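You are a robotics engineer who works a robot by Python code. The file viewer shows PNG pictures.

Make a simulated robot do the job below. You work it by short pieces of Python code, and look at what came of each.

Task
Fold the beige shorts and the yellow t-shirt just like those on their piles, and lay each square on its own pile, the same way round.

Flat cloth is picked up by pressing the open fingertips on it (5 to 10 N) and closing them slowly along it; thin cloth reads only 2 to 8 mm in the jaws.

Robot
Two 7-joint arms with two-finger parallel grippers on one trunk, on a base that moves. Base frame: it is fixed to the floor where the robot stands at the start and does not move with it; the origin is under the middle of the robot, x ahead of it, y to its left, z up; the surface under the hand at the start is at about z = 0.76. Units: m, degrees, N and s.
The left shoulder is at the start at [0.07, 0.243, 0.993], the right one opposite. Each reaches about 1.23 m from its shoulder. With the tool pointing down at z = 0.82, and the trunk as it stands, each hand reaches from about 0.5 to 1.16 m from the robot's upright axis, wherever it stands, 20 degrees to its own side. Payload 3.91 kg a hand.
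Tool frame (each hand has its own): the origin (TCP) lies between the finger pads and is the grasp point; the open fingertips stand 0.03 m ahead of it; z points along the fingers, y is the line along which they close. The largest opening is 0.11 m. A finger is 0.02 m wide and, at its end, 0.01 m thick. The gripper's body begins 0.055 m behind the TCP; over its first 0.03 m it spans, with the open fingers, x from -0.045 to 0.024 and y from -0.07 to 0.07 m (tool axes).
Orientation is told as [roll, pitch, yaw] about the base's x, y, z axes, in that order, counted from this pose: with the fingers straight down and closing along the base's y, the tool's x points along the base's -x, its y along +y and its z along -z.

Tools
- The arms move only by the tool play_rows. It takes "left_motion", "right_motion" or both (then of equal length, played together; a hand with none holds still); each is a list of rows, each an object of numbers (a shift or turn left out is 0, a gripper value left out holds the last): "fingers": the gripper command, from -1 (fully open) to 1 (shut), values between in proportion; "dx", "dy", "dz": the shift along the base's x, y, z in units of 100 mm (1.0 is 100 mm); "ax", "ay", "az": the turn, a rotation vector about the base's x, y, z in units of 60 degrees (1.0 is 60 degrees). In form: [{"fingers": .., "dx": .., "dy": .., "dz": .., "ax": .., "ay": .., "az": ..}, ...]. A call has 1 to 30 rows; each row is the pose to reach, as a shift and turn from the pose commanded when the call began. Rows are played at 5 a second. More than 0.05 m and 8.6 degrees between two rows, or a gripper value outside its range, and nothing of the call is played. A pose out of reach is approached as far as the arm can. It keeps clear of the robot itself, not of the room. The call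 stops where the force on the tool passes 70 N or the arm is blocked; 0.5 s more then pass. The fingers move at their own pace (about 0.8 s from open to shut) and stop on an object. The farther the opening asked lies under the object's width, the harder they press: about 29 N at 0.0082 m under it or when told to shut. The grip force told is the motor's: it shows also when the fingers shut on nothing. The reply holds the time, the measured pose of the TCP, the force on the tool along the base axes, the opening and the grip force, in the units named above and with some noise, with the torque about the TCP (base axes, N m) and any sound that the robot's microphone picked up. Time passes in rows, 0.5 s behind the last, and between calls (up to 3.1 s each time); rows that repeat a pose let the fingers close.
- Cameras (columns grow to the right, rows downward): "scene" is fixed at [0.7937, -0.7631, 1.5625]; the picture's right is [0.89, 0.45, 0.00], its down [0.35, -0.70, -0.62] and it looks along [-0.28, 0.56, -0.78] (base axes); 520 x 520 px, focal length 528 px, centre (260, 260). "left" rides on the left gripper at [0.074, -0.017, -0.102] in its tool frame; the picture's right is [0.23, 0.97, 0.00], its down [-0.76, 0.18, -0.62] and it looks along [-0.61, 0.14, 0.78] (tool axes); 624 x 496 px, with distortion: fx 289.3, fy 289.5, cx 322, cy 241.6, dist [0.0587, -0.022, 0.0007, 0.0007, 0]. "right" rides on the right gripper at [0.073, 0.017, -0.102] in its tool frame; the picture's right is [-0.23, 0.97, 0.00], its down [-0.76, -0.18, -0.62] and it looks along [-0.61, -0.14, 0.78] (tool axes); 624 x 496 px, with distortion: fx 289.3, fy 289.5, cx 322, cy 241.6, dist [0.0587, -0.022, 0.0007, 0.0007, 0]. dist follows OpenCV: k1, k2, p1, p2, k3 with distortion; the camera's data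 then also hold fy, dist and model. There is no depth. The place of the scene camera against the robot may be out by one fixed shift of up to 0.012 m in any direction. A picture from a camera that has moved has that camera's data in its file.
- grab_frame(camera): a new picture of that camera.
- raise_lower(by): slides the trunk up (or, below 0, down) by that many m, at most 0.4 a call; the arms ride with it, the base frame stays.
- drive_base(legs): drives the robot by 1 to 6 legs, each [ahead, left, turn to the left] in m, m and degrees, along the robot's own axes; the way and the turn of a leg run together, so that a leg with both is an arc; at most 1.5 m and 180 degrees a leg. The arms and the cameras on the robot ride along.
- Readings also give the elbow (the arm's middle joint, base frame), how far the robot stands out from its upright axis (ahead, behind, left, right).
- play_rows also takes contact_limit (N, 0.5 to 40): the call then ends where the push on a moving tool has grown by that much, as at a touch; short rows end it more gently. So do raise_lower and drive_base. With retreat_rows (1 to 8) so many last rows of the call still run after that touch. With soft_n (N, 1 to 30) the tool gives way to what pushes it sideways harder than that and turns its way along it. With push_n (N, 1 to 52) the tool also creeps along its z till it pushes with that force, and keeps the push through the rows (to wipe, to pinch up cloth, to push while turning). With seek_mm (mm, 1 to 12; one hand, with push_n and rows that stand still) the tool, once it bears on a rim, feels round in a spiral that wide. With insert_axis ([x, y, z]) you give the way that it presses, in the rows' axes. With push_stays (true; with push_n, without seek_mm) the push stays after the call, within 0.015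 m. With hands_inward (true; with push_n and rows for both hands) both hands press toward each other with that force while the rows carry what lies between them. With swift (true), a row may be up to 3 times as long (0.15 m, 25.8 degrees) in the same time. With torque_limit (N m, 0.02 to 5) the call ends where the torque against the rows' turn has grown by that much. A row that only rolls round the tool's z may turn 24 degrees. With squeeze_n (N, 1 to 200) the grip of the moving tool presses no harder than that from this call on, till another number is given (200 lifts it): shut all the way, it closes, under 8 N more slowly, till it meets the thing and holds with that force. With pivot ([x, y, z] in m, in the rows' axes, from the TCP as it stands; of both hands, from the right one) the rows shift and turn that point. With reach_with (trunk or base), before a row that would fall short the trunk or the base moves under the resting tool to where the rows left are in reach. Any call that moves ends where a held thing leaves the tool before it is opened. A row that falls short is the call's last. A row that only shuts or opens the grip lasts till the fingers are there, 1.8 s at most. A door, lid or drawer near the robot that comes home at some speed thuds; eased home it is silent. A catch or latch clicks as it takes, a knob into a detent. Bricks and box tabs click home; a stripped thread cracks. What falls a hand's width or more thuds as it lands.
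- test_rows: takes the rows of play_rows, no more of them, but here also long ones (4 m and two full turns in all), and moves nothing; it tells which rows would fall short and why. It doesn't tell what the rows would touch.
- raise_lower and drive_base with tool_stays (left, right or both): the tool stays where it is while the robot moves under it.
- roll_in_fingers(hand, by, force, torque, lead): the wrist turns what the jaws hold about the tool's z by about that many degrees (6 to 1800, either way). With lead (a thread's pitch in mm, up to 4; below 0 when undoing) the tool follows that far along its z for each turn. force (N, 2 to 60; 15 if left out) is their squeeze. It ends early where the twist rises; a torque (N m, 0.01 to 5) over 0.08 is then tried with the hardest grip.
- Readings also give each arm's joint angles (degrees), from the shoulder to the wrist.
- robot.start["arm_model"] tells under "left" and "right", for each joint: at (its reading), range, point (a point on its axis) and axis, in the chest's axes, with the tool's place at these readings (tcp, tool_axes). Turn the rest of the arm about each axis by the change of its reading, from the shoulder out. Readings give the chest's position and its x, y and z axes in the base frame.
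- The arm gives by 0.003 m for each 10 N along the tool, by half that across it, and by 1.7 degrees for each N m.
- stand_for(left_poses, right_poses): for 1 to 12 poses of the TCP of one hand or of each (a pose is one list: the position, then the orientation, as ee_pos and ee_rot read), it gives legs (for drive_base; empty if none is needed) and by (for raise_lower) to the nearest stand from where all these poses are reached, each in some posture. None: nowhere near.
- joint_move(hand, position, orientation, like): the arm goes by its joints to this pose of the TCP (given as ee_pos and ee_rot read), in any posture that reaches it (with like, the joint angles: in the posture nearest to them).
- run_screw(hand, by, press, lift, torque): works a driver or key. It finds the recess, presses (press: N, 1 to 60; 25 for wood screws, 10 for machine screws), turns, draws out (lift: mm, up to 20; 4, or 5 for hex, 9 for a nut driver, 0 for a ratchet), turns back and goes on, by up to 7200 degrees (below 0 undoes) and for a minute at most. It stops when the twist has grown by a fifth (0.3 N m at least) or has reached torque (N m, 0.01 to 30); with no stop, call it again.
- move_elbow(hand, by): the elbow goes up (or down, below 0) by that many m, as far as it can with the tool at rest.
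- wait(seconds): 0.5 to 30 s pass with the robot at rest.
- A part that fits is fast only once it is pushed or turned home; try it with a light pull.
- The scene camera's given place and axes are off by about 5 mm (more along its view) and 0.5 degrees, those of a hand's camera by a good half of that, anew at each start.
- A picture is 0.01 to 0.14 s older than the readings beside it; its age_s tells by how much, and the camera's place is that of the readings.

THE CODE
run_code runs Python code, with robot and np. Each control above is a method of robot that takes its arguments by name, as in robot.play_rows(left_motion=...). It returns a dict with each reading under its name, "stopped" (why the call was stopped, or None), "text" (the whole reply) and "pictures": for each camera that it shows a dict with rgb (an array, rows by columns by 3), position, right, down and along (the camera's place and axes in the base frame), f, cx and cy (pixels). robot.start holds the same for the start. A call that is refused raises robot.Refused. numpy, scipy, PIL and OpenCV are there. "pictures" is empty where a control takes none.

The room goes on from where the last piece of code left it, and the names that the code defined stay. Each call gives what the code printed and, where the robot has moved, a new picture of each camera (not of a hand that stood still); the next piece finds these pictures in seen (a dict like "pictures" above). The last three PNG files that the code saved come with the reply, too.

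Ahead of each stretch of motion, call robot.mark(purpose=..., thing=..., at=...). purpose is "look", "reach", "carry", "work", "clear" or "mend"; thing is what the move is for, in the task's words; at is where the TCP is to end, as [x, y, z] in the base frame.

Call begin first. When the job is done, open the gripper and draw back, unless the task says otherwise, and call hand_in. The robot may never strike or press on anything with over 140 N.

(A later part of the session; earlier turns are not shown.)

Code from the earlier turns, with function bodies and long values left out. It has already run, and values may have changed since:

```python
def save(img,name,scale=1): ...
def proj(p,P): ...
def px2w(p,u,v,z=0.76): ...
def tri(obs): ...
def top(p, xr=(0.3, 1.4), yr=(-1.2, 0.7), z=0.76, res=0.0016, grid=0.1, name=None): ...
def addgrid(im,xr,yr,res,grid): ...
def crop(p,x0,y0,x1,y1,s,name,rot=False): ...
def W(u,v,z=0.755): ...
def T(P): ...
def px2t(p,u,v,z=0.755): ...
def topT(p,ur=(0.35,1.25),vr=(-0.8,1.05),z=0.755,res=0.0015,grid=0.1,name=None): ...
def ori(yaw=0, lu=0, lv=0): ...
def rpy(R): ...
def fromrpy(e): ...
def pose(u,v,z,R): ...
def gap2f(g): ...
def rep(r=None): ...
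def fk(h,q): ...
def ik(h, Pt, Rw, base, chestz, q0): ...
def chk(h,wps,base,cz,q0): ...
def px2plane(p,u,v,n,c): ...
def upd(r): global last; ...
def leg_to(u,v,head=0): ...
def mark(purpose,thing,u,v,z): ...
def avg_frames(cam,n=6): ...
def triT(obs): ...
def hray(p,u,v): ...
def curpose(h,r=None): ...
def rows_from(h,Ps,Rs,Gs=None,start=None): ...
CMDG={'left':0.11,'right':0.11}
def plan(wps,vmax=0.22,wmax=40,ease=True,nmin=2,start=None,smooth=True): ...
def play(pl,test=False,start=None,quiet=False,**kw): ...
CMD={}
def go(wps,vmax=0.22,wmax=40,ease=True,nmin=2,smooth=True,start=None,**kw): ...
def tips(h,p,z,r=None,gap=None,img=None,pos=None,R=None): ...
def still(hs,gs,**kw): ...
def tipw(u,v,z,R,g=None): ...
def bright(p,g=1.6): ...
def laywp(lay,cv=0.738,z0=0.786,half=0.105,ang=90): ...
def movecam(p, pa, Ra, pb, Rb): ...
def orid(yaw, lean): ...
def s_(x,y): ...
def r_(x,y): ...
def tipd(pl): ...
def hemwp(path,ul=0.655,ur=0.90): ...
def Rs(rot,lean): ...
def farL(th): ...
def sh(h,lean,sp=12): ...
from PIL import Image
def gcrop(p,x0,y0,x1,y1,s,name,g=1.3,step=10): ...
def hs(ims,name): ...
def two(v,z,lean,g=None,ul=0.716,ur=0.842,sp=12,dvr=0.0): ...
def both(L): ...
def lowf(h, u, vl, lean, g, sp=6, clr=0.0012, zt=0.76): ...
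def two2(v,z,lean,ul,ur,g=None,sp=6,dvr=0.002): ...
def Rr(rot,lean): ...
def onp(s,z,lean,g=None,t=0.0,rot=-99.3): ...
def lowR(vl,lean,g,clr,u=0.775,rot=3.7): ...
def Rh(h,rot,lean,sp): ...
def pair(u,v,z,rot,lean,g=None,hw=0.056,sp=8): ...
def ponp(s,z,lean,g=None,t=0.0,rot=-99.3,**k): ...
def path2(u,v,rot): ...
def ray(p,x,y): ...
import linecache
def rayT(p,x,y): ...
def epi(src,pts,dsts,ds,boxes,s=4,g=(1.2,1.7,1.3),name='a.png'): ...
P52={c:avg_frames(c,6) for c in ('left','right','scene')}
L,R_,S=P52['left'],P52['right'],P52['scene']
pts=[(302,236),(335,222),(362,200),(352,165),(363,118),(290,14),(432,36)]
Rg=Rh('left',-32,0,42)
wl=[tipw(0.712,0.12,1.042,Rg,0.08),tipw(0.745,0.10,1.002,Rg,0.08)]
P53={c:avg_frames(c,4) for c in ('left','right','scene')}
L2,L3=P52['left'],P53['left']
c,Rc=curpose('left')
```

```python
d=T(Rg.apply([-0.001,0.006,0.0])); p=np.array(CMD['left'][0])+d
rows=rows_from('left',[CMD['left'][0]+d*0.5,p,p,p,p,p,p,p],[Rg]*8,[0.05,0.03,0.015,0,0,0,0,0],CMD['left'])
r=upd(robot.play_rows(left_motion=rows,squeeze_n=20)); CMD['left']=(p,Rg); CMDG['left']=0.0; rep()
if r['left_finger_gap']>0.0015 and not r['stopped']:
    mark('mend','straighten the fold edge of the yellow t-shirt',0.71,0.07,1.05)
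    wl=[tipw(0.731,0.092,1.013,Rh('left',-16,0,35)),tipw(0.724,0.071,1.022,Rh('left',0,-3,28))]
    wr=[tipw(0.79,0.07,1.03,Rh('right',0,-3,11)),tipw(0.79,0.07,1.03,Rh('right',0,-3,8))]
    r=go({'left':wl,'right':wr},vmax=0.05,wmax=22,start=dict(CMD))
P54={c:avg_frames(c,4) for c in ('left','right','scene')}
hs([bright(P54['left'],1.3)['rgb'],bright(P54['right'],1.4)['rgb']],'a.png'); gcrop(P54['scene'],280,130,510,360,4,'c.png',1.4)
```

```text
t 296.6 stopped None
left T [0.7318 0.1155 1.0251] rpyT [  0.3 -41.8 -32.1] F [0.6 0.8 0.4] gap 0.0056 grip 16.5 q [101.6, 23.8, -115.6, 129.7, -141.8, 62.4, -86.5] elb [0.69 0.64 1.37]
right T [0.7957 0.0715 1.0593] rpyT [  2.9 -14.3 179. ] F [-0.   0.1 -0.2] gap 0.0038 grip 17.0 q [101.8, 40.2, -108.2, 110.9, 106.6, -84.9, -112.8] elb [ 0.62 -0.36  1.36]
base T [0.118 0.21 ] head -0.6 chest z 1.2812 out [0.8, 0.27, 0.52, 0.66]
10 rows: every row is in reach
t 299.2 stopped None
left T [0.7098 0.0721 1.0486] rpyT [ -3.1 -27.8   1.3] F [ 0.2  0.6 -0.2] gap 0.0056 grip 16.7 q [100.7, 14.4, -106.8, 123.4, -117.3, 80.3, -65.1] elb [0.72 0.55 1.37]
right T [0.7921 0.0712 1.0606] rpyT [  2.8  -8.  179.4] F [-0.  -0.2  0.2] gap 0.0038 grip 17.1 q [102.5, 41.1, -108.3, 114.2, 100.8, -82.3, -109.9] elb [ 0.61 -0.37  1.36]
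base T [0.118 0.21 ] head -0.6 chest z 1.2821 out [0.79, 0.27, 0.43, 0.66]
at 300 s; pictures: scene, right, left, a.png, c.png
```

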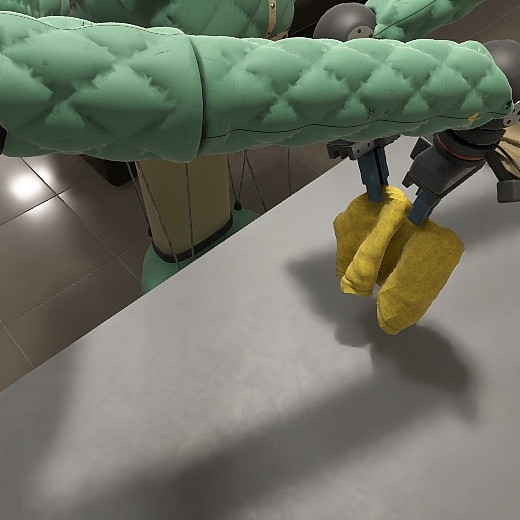

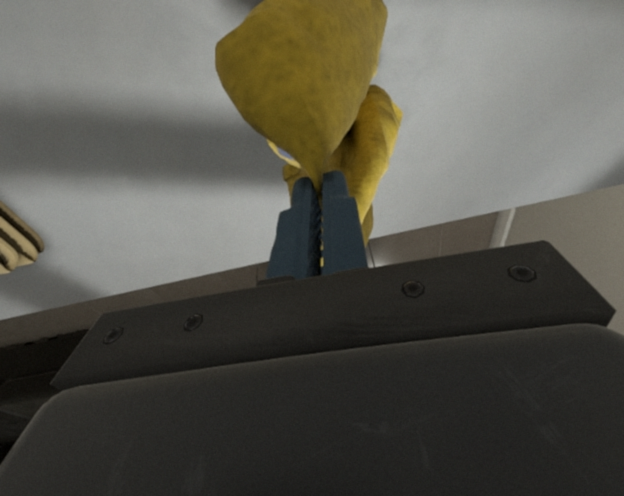

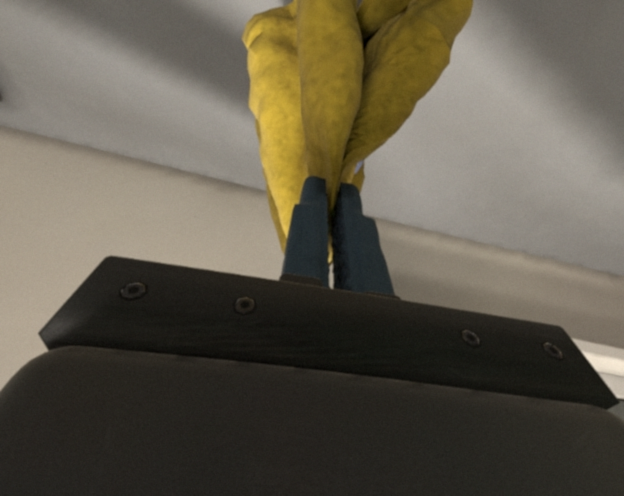

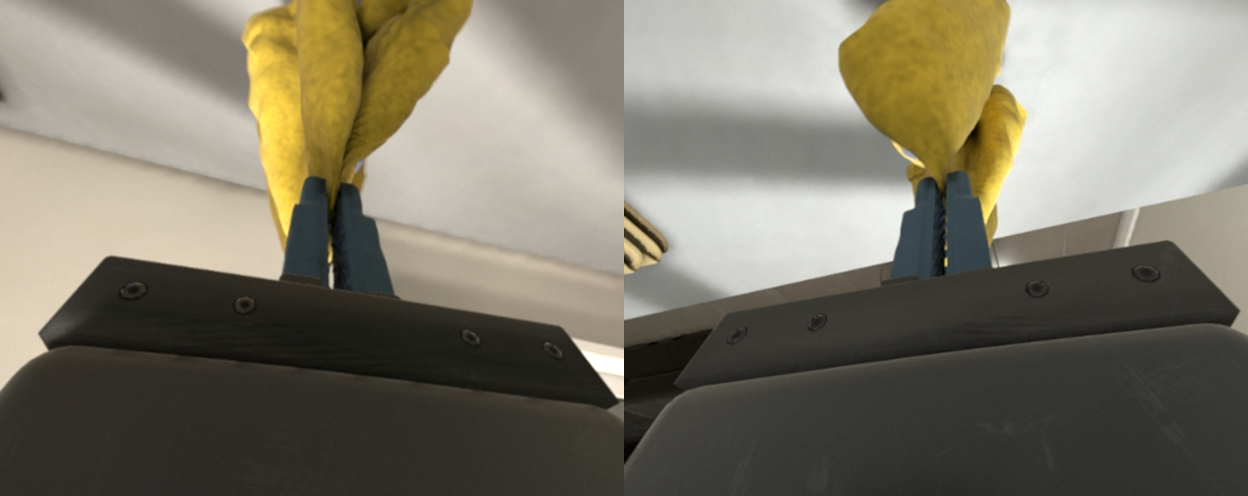

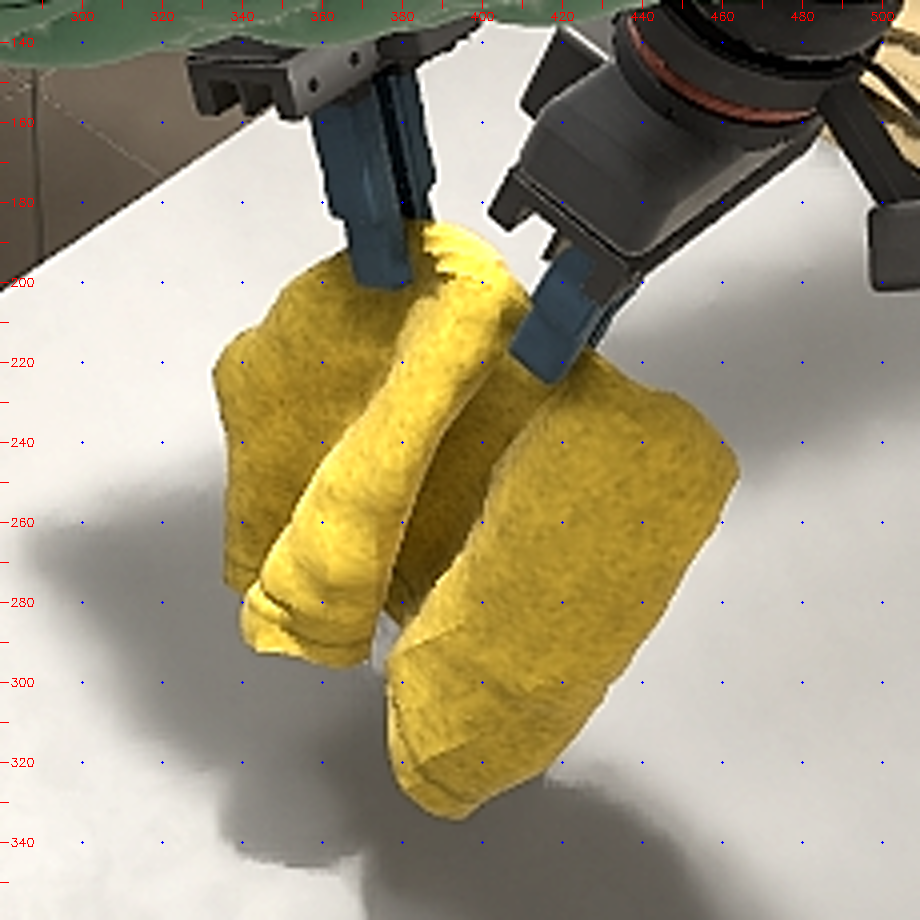

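```python
P54={c:avg_frames(c,6) for c in ('left','right','scene')}
L,R_,S=P54['left'],P54['right'],P54['scene']
gcrop(L,230,0,490,290,4,'b.png',1.7); gcrop(S,320,170,480,350,6,'c.png',1.4)
pts=[(334,222),(337,277),(345,287),(370,295),(395,187),(405,200),(390,332)]
epi(S,pts,[L,R_],np.arange(0.70,0.98,0.01),[(320,150,480,350),(230,0,490,290),(200,0,420,290)],s=3,g=(1.4,1.7,1.7))
for xy in pts:
    c,d=rayT(S,*xy); print(xy,[np.round(c+d*t,3).tolist() for t in (0.76,0.80,0.84,0.88,0.92)])
```

```text
(334, 222) [[0.708, -0.009, 1.01], [0.692, 0.013, 0.981], [0.677, 0.035, 0.952], [0.661, 0.058, 0.923], [0.645, 0.08, 0.894]]
(337, 277) [[0.756, -0.047, 0.96], [0.742, -0.027, 0.929], [0.729, -0.007, 0.897], [0.715, 0.014, 0.865], [0.702, 0.034, 0.834]]
(345, 287) [[0.772, -0.048, 0.953], [0.76, -0.027, 0.921], [0.747, -0.007, 0.889], [0.735, 0.013, 0.857], [0.722, 0.034, 0.825]]
(370, 295) [[0.805, -0.031, 0.952], [0.794, -0.01, 0.92], [0.783, 0.011, 0.888], [0.772, 0.032, 0.855], [0.761, 0.053, 0.823]]
(395, 187) [[0.747, 0.066, 1.056], [0.733, 0.093, 1.029], [0.719, 0.119, 1.002], [0.705, 0.145, 0.976], [0.691, 0.172, 0.949]]
(405, 200) [[0.767, 0.066, 1.045], [0.754, 0.092, 1.018], [0.741, 0.119, 0.991], [0.728, 0.145, 0.964], [0.715, 0.171, 0.936]]
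(390, 332) [[0.856, -0.044, 0.929], [0.848, -0.024, 0.895], [0.84, -0.003, 0.862], [0.832, 0.017, 0.829], [0.824, 0.038, 0.795]]
at 300 s; pictures: b.png, c.png, a.png
```

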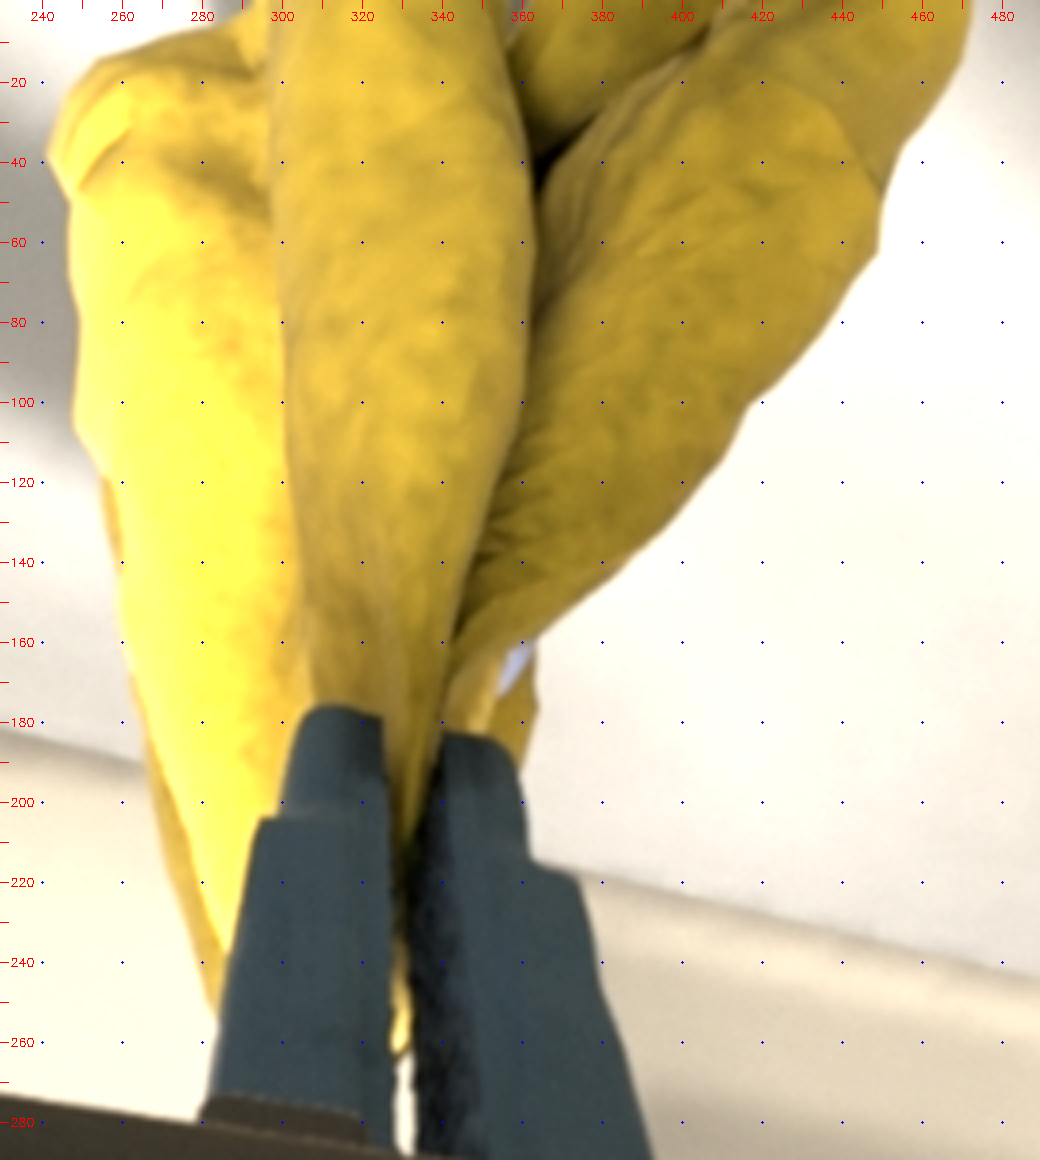

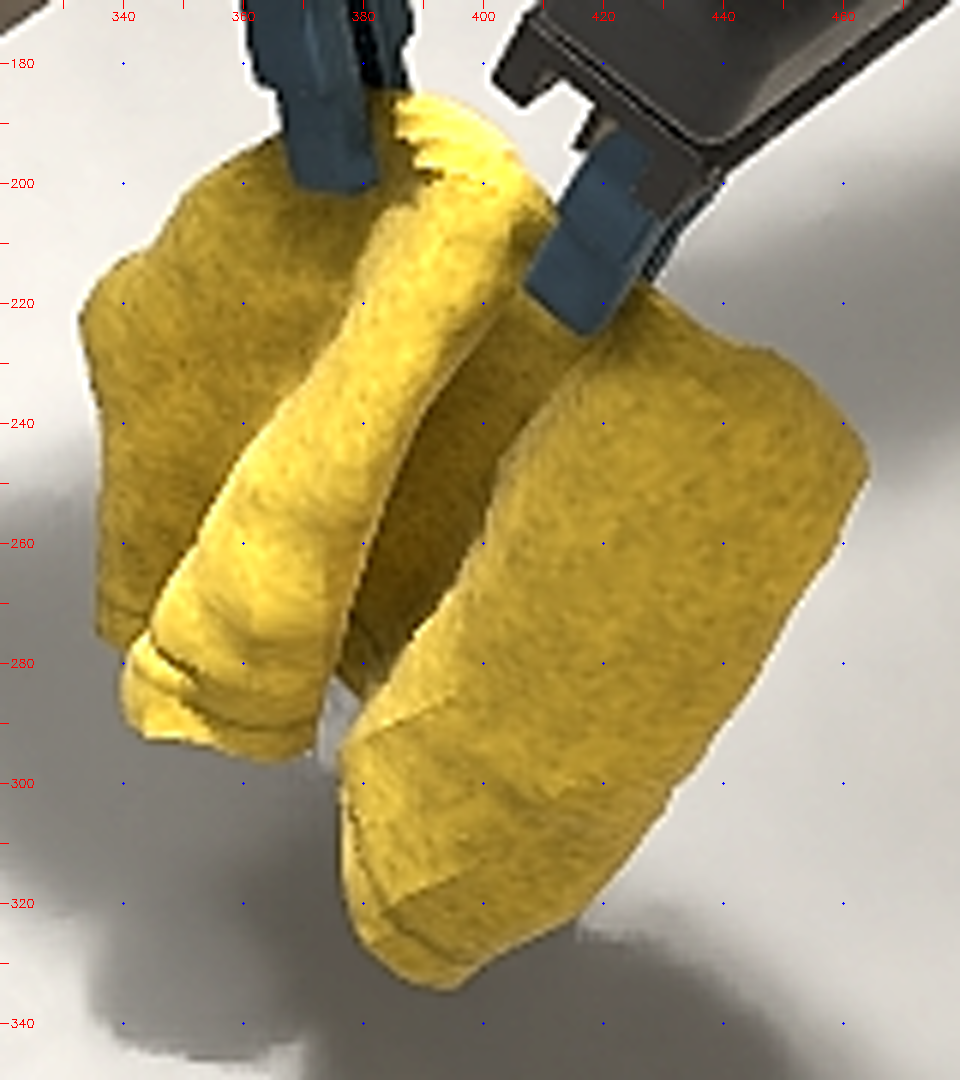

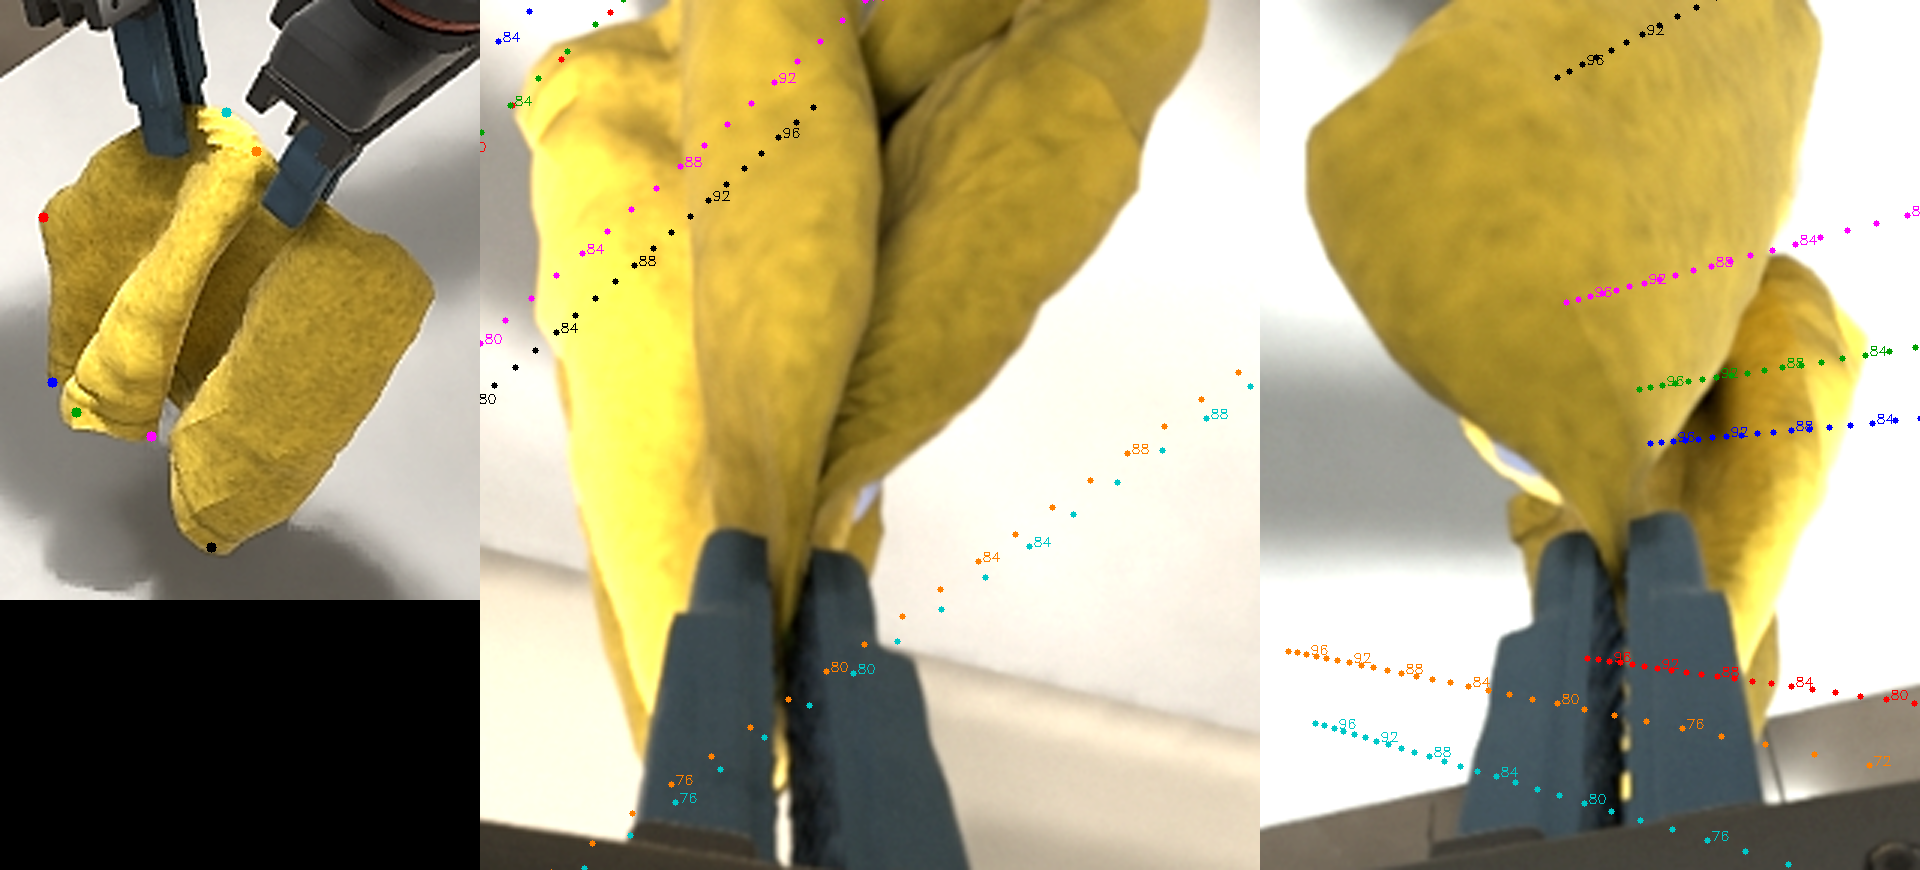

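```python
def pr(v,z,lean,ul=0.712,spl=14,spr=4,dzl=-0.005): return tipw(ul,v,z+dzl,Rh('left',0,lean,spl)),tipw(0.79,v,z,Rh('right',0,lean,spr))
w=[pr(-0.01,1.035,-25,0.716,20,6),pr(-0.10,1.025,-48),pr(-0.045,0.975,-52),pr(0.04,0.915,-52),pr(0.12,0.84,-46,dzl=-0.002),pr(0.17,0.779,-41,dzl=0.0)]
mark('mend','lay the yellow t-shirt down to fold its side again',0.75,0.19,0.80)
r=go(both(w),vmax=0.2,wmax=40,start=dict(CMD))
P55={c:avg_frames(c,4) for c in ('left','right','scene')}
hs([bright(P55['left'],1.3)['rgb'],bright(P55['right'],1.4)['rgb']],'a.png'); gcrop(P55['scene'],270,190,500,420,4,'c.png',1.2)
```

```text
17 rows: every row is in reach
t 304.7 stopped None
left T [0.7043 0.1907 0.8013] rpyT [-42.1 -10.3   9.6] F [2.7 0.3 0.3] gap 0.0053 grip 16.3 q [69.8, 40.7, -108.9, 120.0, -145.1, 32.2, -71.3] elb [0.6  0.78 1.12]
right T [0.7906 0.1895 0.8017] rpyT [ 41.   -3.  177.1] F [-1.5  0.3  0.9] gap 0.0035 grip 17.1 q [85.6, 10.5, -121.9, 92.7, 83.8, -98.6, -93.0] elb [ 0.72 -0.1   1.22]
base T [0.118 0.21 ] head -0.6 chest z 1.283 out [0.78, 0.27, 0.66, 0.4]
at 305 s; pictures: scene, right, left, a.png, c.png
```

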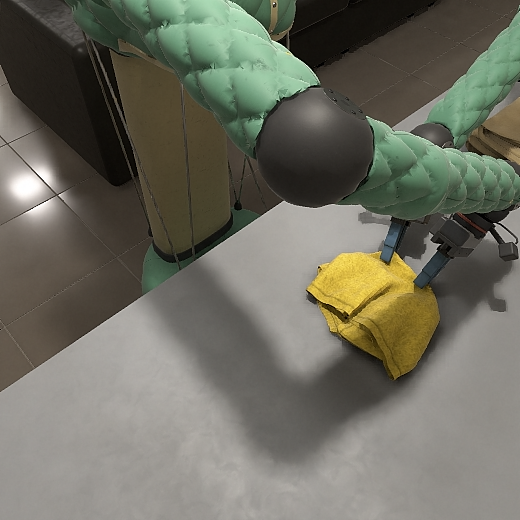

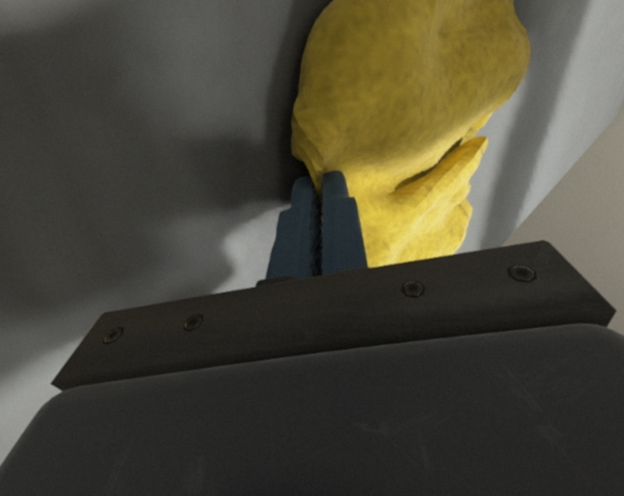

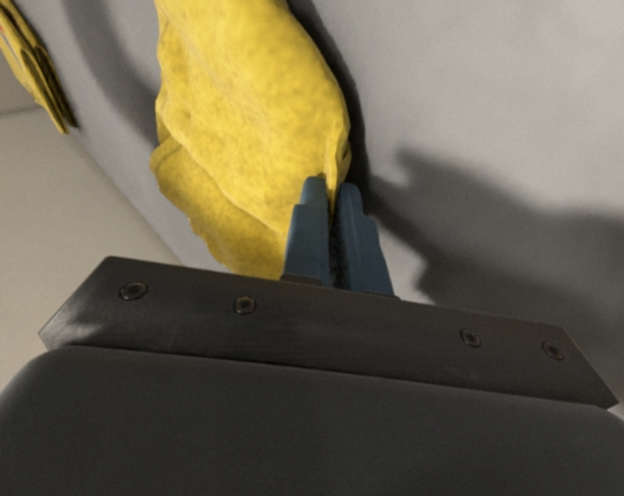

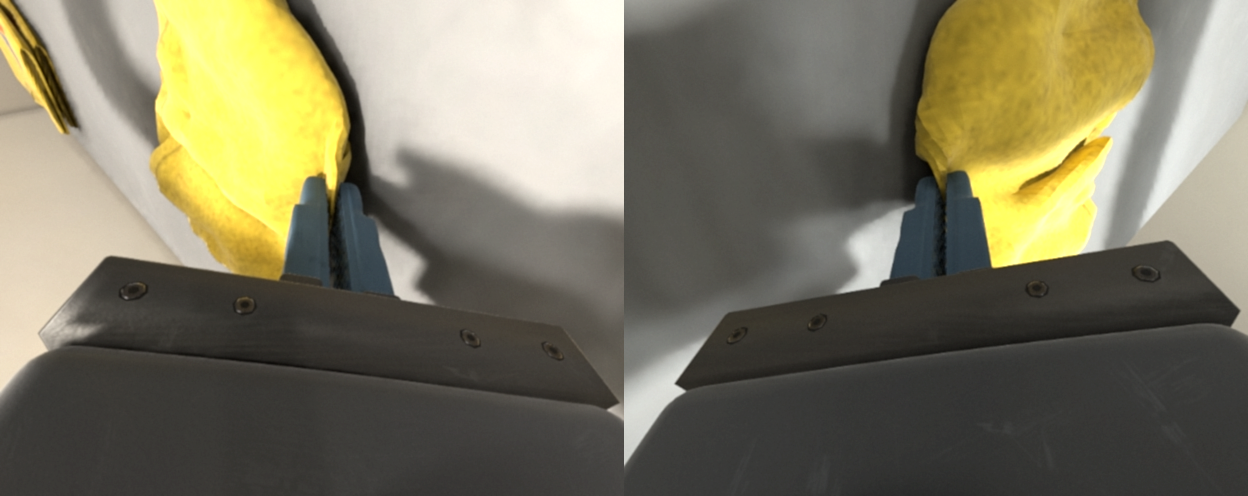

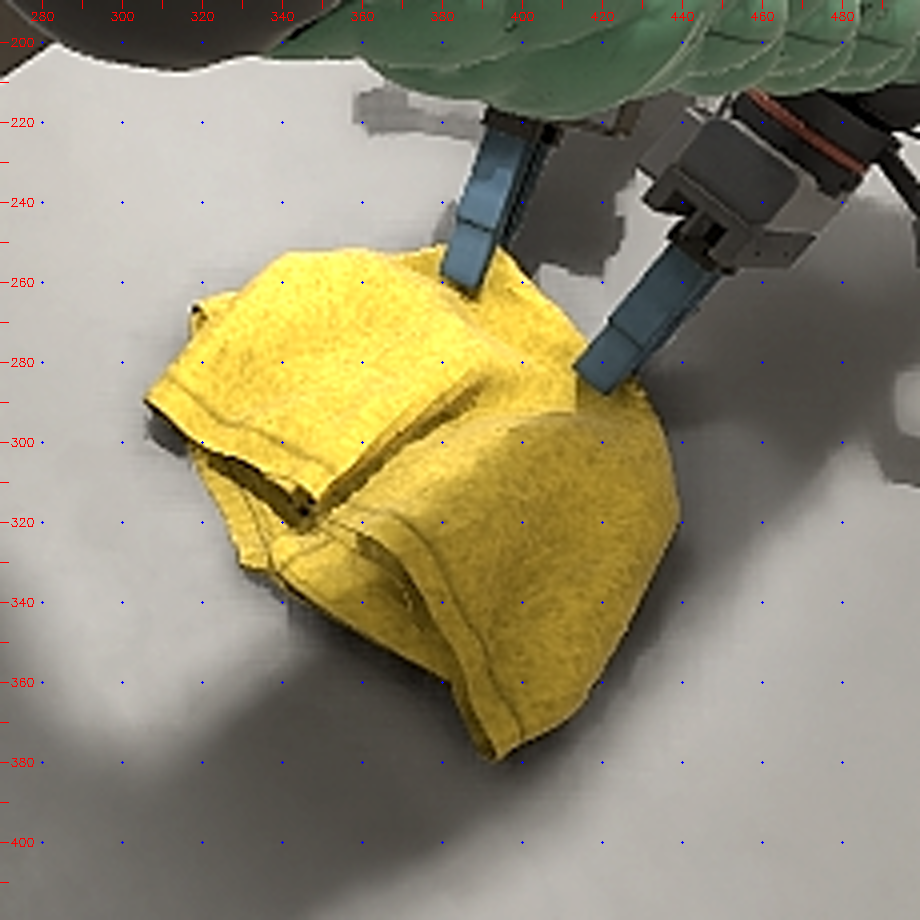

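```python
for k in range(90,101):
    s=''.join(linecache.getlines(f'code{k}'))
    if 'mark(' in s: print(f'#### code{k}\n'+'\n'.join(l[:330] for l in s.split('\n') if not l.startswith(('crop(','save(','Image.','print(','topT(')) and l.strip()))
ims=[topT(bright(globals()[f'P{k}']['scene'],1.2),(0.55,1.0),(-0.08,0.48),0.77,0.001,0.05) for k in (26,27,30,31,35,36)]
H=min(i.shape[0] for i in ims); Image.fromarray(np.vstack([np.hstack([i[:H] for i in ims[:3]]),np.hstack([i[:H] for i in ims[3:]])])).save('a.png')
```

```text
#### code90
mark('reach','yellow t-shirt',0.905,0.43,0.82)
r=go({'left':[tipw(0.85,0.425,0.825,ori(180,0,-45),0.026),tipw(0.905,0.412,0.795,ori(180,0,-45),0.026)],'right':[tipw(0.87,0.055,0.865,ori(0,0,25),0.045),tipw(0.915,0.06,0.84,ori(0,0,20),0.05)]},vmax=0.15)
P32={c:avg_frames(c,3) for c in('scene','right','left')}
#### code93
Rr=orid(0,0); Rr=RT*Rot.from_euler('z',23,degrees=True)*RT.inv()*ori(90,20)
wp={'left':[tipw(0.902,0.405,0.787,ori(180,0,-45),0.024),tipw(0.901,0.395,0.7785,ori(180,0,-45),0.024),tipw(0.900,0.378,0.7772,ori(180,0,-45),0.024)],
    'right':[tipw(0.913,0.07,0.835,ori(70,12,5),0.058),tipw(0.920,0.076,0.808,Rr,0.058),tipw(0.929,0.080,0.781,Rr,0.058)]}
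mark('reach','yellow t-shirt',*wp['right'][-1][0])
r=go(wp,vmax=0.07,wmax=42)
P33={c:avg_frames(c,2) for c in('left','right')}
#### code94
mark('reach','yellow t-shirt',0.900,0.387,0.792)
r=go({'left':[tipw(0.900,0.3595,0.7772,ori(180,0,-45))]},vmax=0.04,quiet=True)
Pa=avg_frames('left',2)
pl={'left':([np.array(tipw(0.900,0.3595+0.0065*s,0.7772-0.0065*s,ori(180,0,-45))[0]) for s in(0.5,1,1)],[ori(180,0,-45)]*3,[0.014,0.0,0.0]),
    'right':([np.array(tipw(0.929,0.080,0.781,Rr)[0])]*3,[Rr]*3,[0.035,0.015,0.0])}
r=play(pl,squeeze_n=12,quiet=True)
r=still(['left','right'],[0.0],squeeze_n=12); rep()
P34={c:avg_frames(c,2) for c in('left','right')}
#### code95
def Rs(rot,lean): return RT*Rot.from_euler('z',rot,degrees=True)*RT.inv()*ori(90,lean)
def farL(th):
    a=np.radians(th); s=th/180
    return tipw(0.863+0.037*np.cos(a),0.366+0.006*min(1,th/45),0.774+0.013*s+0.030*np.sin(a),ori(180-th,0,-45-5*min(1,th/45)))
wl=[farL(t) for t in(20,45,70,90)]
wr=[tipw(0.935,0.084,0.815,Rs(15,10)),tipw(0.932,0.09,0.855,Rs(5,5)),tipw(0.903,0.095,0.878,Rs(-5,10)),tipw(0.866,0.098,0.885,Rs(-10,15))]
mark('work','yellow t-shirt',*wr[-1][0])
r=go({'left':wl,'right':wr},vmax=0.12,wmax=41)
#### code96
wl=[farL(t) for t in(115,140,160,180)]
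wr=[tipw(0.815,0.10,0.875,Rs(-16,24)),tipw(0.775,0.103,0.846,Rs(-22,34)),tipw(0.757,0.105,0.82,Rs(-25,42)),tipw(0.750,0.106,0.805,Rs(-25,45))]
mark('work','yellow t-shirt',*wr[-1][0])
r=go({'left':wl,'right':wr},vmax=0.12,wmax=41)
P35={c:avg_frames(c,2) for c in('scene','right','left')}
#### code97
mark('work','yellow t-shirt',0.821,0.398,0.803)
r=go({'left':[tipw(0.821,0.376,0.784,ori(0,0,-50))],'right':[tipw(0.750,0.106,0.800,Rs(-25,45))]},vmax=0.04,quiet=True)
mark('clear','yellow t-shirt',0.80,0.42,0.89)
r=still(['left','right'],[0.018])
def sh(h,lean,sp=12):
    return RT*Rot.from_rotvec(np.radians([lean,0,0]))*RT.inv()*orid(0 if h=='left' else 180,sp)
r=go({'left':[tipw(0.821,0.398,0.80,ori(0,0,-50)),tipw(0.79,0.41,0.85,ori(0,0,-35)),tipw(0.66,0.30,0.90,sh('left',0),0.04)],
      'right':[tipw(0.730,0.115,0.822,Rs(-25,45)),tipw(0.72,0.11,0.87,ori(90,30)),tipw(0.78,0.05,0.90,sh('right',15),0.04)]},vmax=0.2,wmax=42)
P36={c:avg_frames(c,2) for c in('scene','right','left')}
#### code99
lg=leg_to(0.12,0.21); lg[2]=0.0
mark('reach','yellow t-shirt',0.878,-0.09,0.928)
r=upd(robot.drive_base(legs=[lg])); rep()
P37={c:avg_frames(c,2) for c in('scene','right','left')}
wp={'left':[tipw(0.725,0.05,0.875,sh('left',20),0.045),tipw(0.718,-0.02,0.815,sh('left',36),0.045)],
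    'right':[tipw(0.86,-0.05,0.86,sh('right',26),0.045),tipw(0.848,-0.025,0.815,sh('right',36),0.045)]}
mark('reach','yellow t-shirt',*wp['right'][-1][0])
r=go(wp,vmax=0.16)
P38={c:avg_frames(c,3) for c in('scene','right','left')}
at 305 s; pictures: a.png
```

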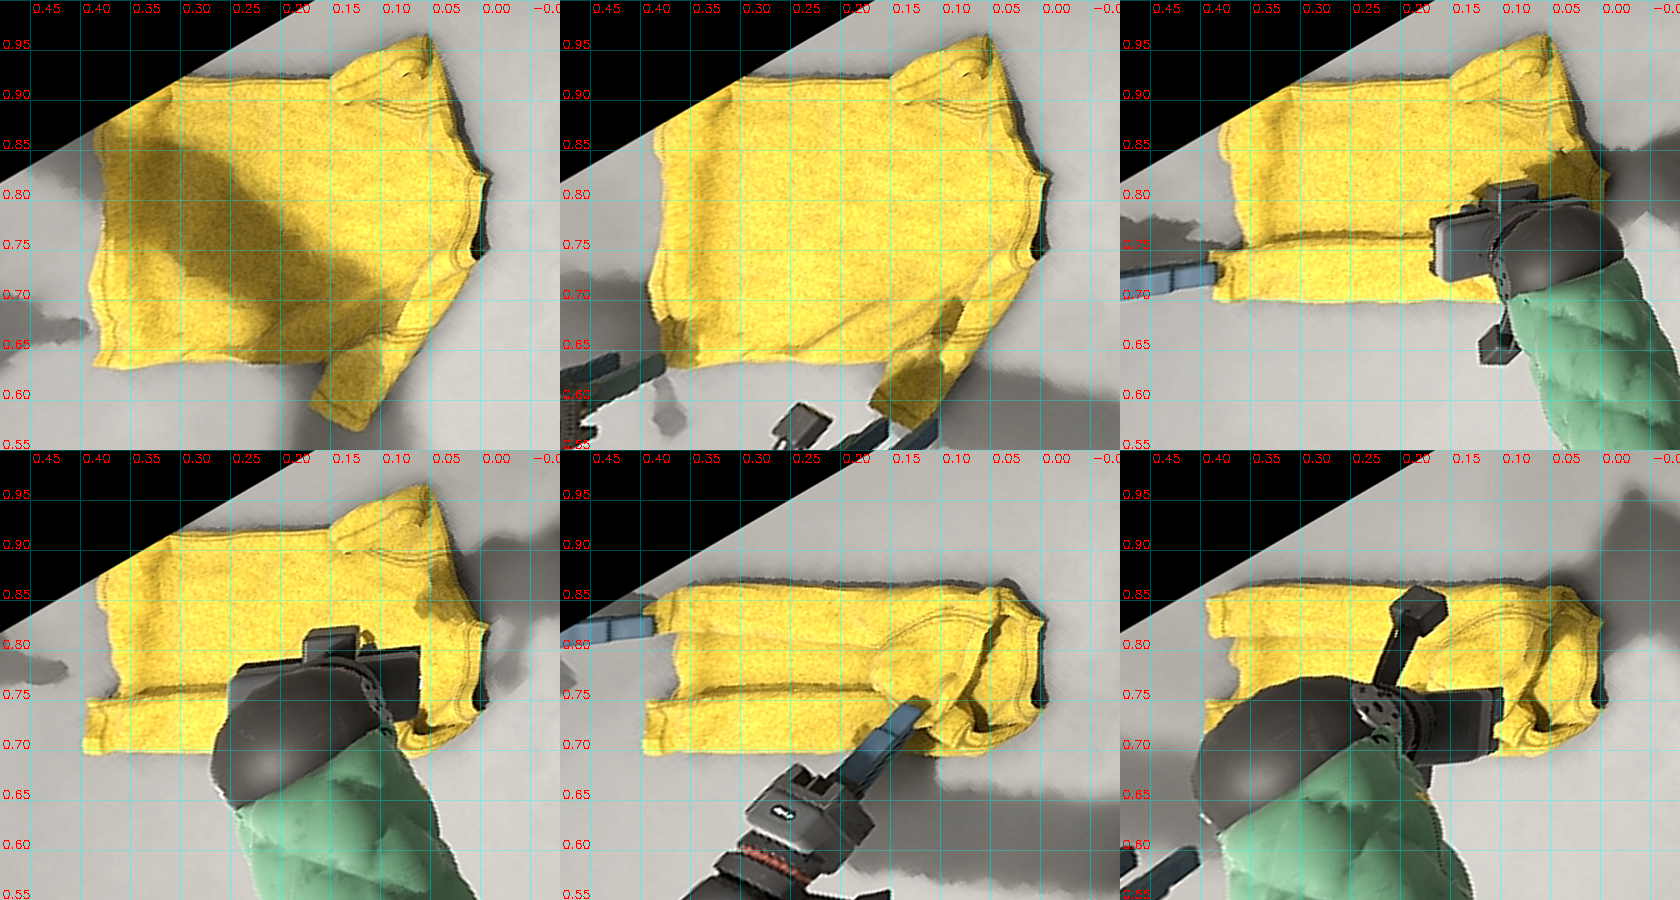

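```python
S=avg_frames('scene',8)
for xy in [(306,290),(325,302),(345,313),(393,379),(384,358),(374,335),(360,322),(414,366),(330,262),(318,267),(330,331)]:
    print(xy,[np.round(px2t(S,*xy,z)[:2],3).tolist() for z in (0.765,0.775,0.785,0.80)])
topT(bright(S,1.15),(0.6,0.95),(-0.1,0.25),0.778,0.0004,0.05,'a.png');
```

```text
(306, 290) [[0.654, 0.014], [0.658, 0.008], [0.663, 0.002], [0.67, -0.006]]
(325, 302) [[0.696, 0.02], [0.7, 0.014], [0.704, 0.008], [0.71, -0.0]]
(345, 313) [[0.737, 0.028], [0.74, 0.023], [0.744, 0.017], [0.749, 0.008]]
(393, 379) [[0.875, -0.01], [0.877, -0.016], [0.879, -0.021], [0.881, -0.029]]
(384, 358) [[0.841, 0.009], [0.843, 0.003], [0.845, -0.002], [0.849, -0.01]]
(374, 335) [[0.801, 0.031], [0.804, 0.025], [0.806, 0.02], [0.81, 0.011]]
(360, 322) [[0.767, 0.034], [0.77, 0.028], [0.773, 0.022], [0.778, 0.013]]
(414, 366) [[0.884, 0.034], [0.886, 0.028], [0.888, 0.022], [0.89, 0.013]]
(330, 262) [[0.639, 0.095], [0.644, 0.088], [0.649, 0.082], [0.656, 0.072]]
(318, 267) [[0.632, 0.069], [0.637, 0.063], [0.642, 0.057], [0.649, 0.047]]
(330, 331) [[0.744, -0.019], [0.747, -0.024], [0.75, -0.029], [0.755, -0.037]]
at 305 s; pictures: a.png
```

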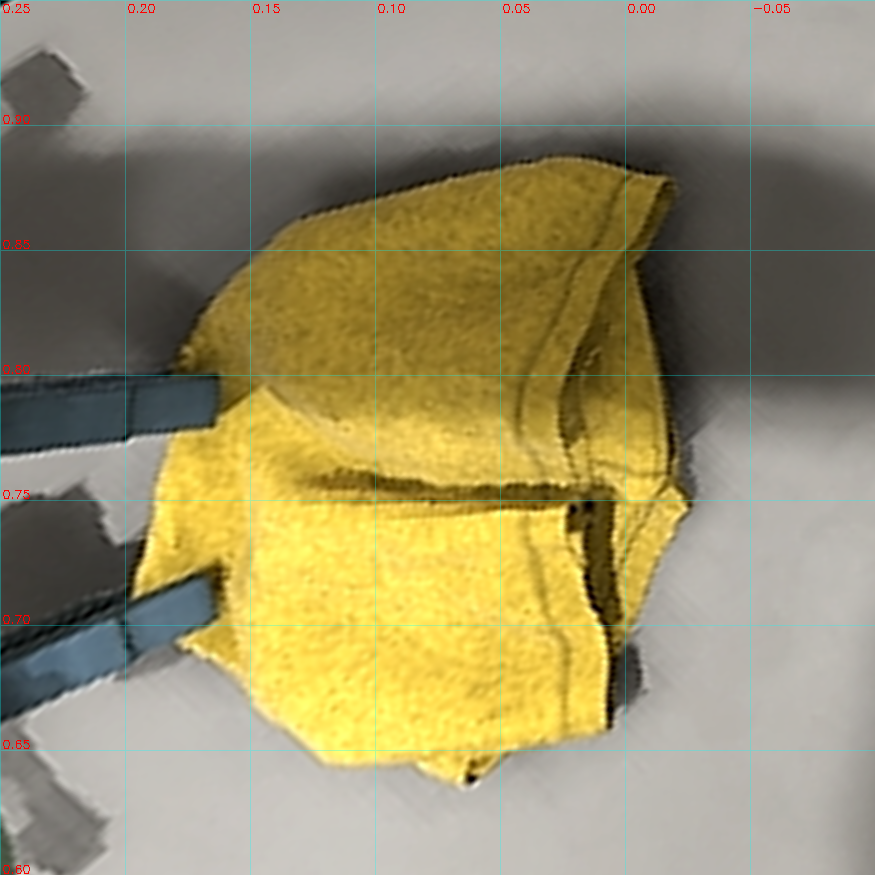

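```python
wl=[tipw(0.707,0.195,0.808,Rh('left',0,-41,14),0.018),tipw(0.695,0.16,0.865,Rh('left',0,-22,10),0.022),tipw(0.678,0.04,0.875,Rh('left',0,15,4),0.03),tipw(0.672,-0.025,0.805,Rh('left',0,40,0),0.03)]
wr=[tipw(0.791,0.195,0.808,Rh('right',0,-41,4),0.018),tipw(0.80,0.155,0.87,Rh('right',-5,-22,3),0.022),tipw(0.83,0.02,0.88,Rh('right',-17,15,0),0.03),tipw(0.84,-0.045,0.805,Rh('right',-27,42,0),0.03)]
pl=plan({'left':wl,'right':wr},0.18,42,start=dict(CMD))
if play(pl,test=True,start=dict(CMD)):
    mark('mend','hem corners of the yellow t-shirt',0.84,-0.06,0.83)
    r=still(['left','right'],[0.018])
    r=play(pl,start=dict(CMD))
    P56={c:avg_frames(c,6) for c in ('left','right','scene')}
    hs([bright(P56['left'],1.3)['rgb'],bright(P56['right'],1.4)['rgb']],'a.png'); gcrop(P56['scene'],270,190,500,420,4,'c.png',1.2)
```

```text
14 rows: left hand would fall short: row 14 (row 14: the arm would meet the other arm; short by 0.006 m and 1.0 degrees; the last pose is in reach with the trunk moved by 0.1 m; with reach_with the robot looks for a place from which the rows are in reach)
at 305 s; pictures: scene
```

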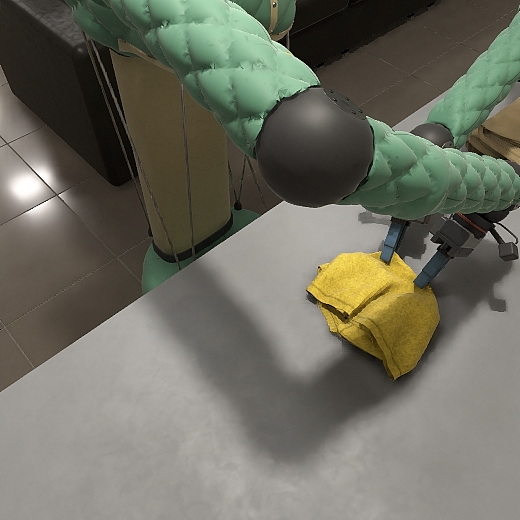

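```python
wl=[tipw(0.707,0.195,0.808,Rh('left',0,-41,14),0.018),tipw(0.695,0.16,0.865,Rh('left',0,-22,10),0.022),tipw(0.675,0.04,0.875,Rh('left',0,15,8),0.03),tipw(0.668,-0.022,0.805,Rh('left',0,38,8),0.03)]
wr=[tipw(0.791,0.195,0.808,Rh('right',0,-41,4),0.018),tipw(0.80,0.155,0.87,Rh('right',-3,-22,3),0.022),tipw(0.835,0.02,0.88,Rh('right',-10,15,4),0.03),tipw(0.848,-0.043,0.805,Rh('right',-18,40,4),0.03)]
pl=plan({'left':wl,'right':wr},0.18,42,start=dict(CMD))
if play(pl,test=True,start=dict(CMD)):
    mark('mend','hem corners of the yellow t-shirt',0.845,-0.06,0.83)
    r=still(['left','right'],[0.018])
    r=play(pl,start=dict(CMD))
    P56={c:avg_frames(c,6) for c in ('left','right','scene')}
    hs([bright(P56['left'],1.3)['rgb'],bright(P56['right'],1.4)['rgb']],'a.png'); gcrop(P56['scene'],270,190,500,420,4,'c.png',1.2)
```

```text
14 rows: every row is in reach
t 315.0 stopped None
left T [ 0.6637 -0.0402  0.8286] rpyT [38.4 -5.9 -4.9] F [-1.1 -0.2 -0.2] gap 0.0294 grip 0.0 q [88.1, -16.0, -122.1, 87.6, -89.7, 96.9, -78.2] elb [0.7  0.27 1.25]
right T [ 0.8426 -0.0615  0.8284] rpyT [-40.3  -3.2 164.5] F [ 0.2 -0.2  0.4] gap 0.0301 grip 0.0 q [69.9, 60.3, -97.5, 103.4, 106.8, -37.3, -138.1] elb [ 0.47 -0.49  1.18]
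base T [0.118 0.21 ] head -0.6 chest z 1.2826 out [0.8, 0.27, 0.32, 0.79]
at 315 s; pictures: scene, right, left, a.png, c.png
```

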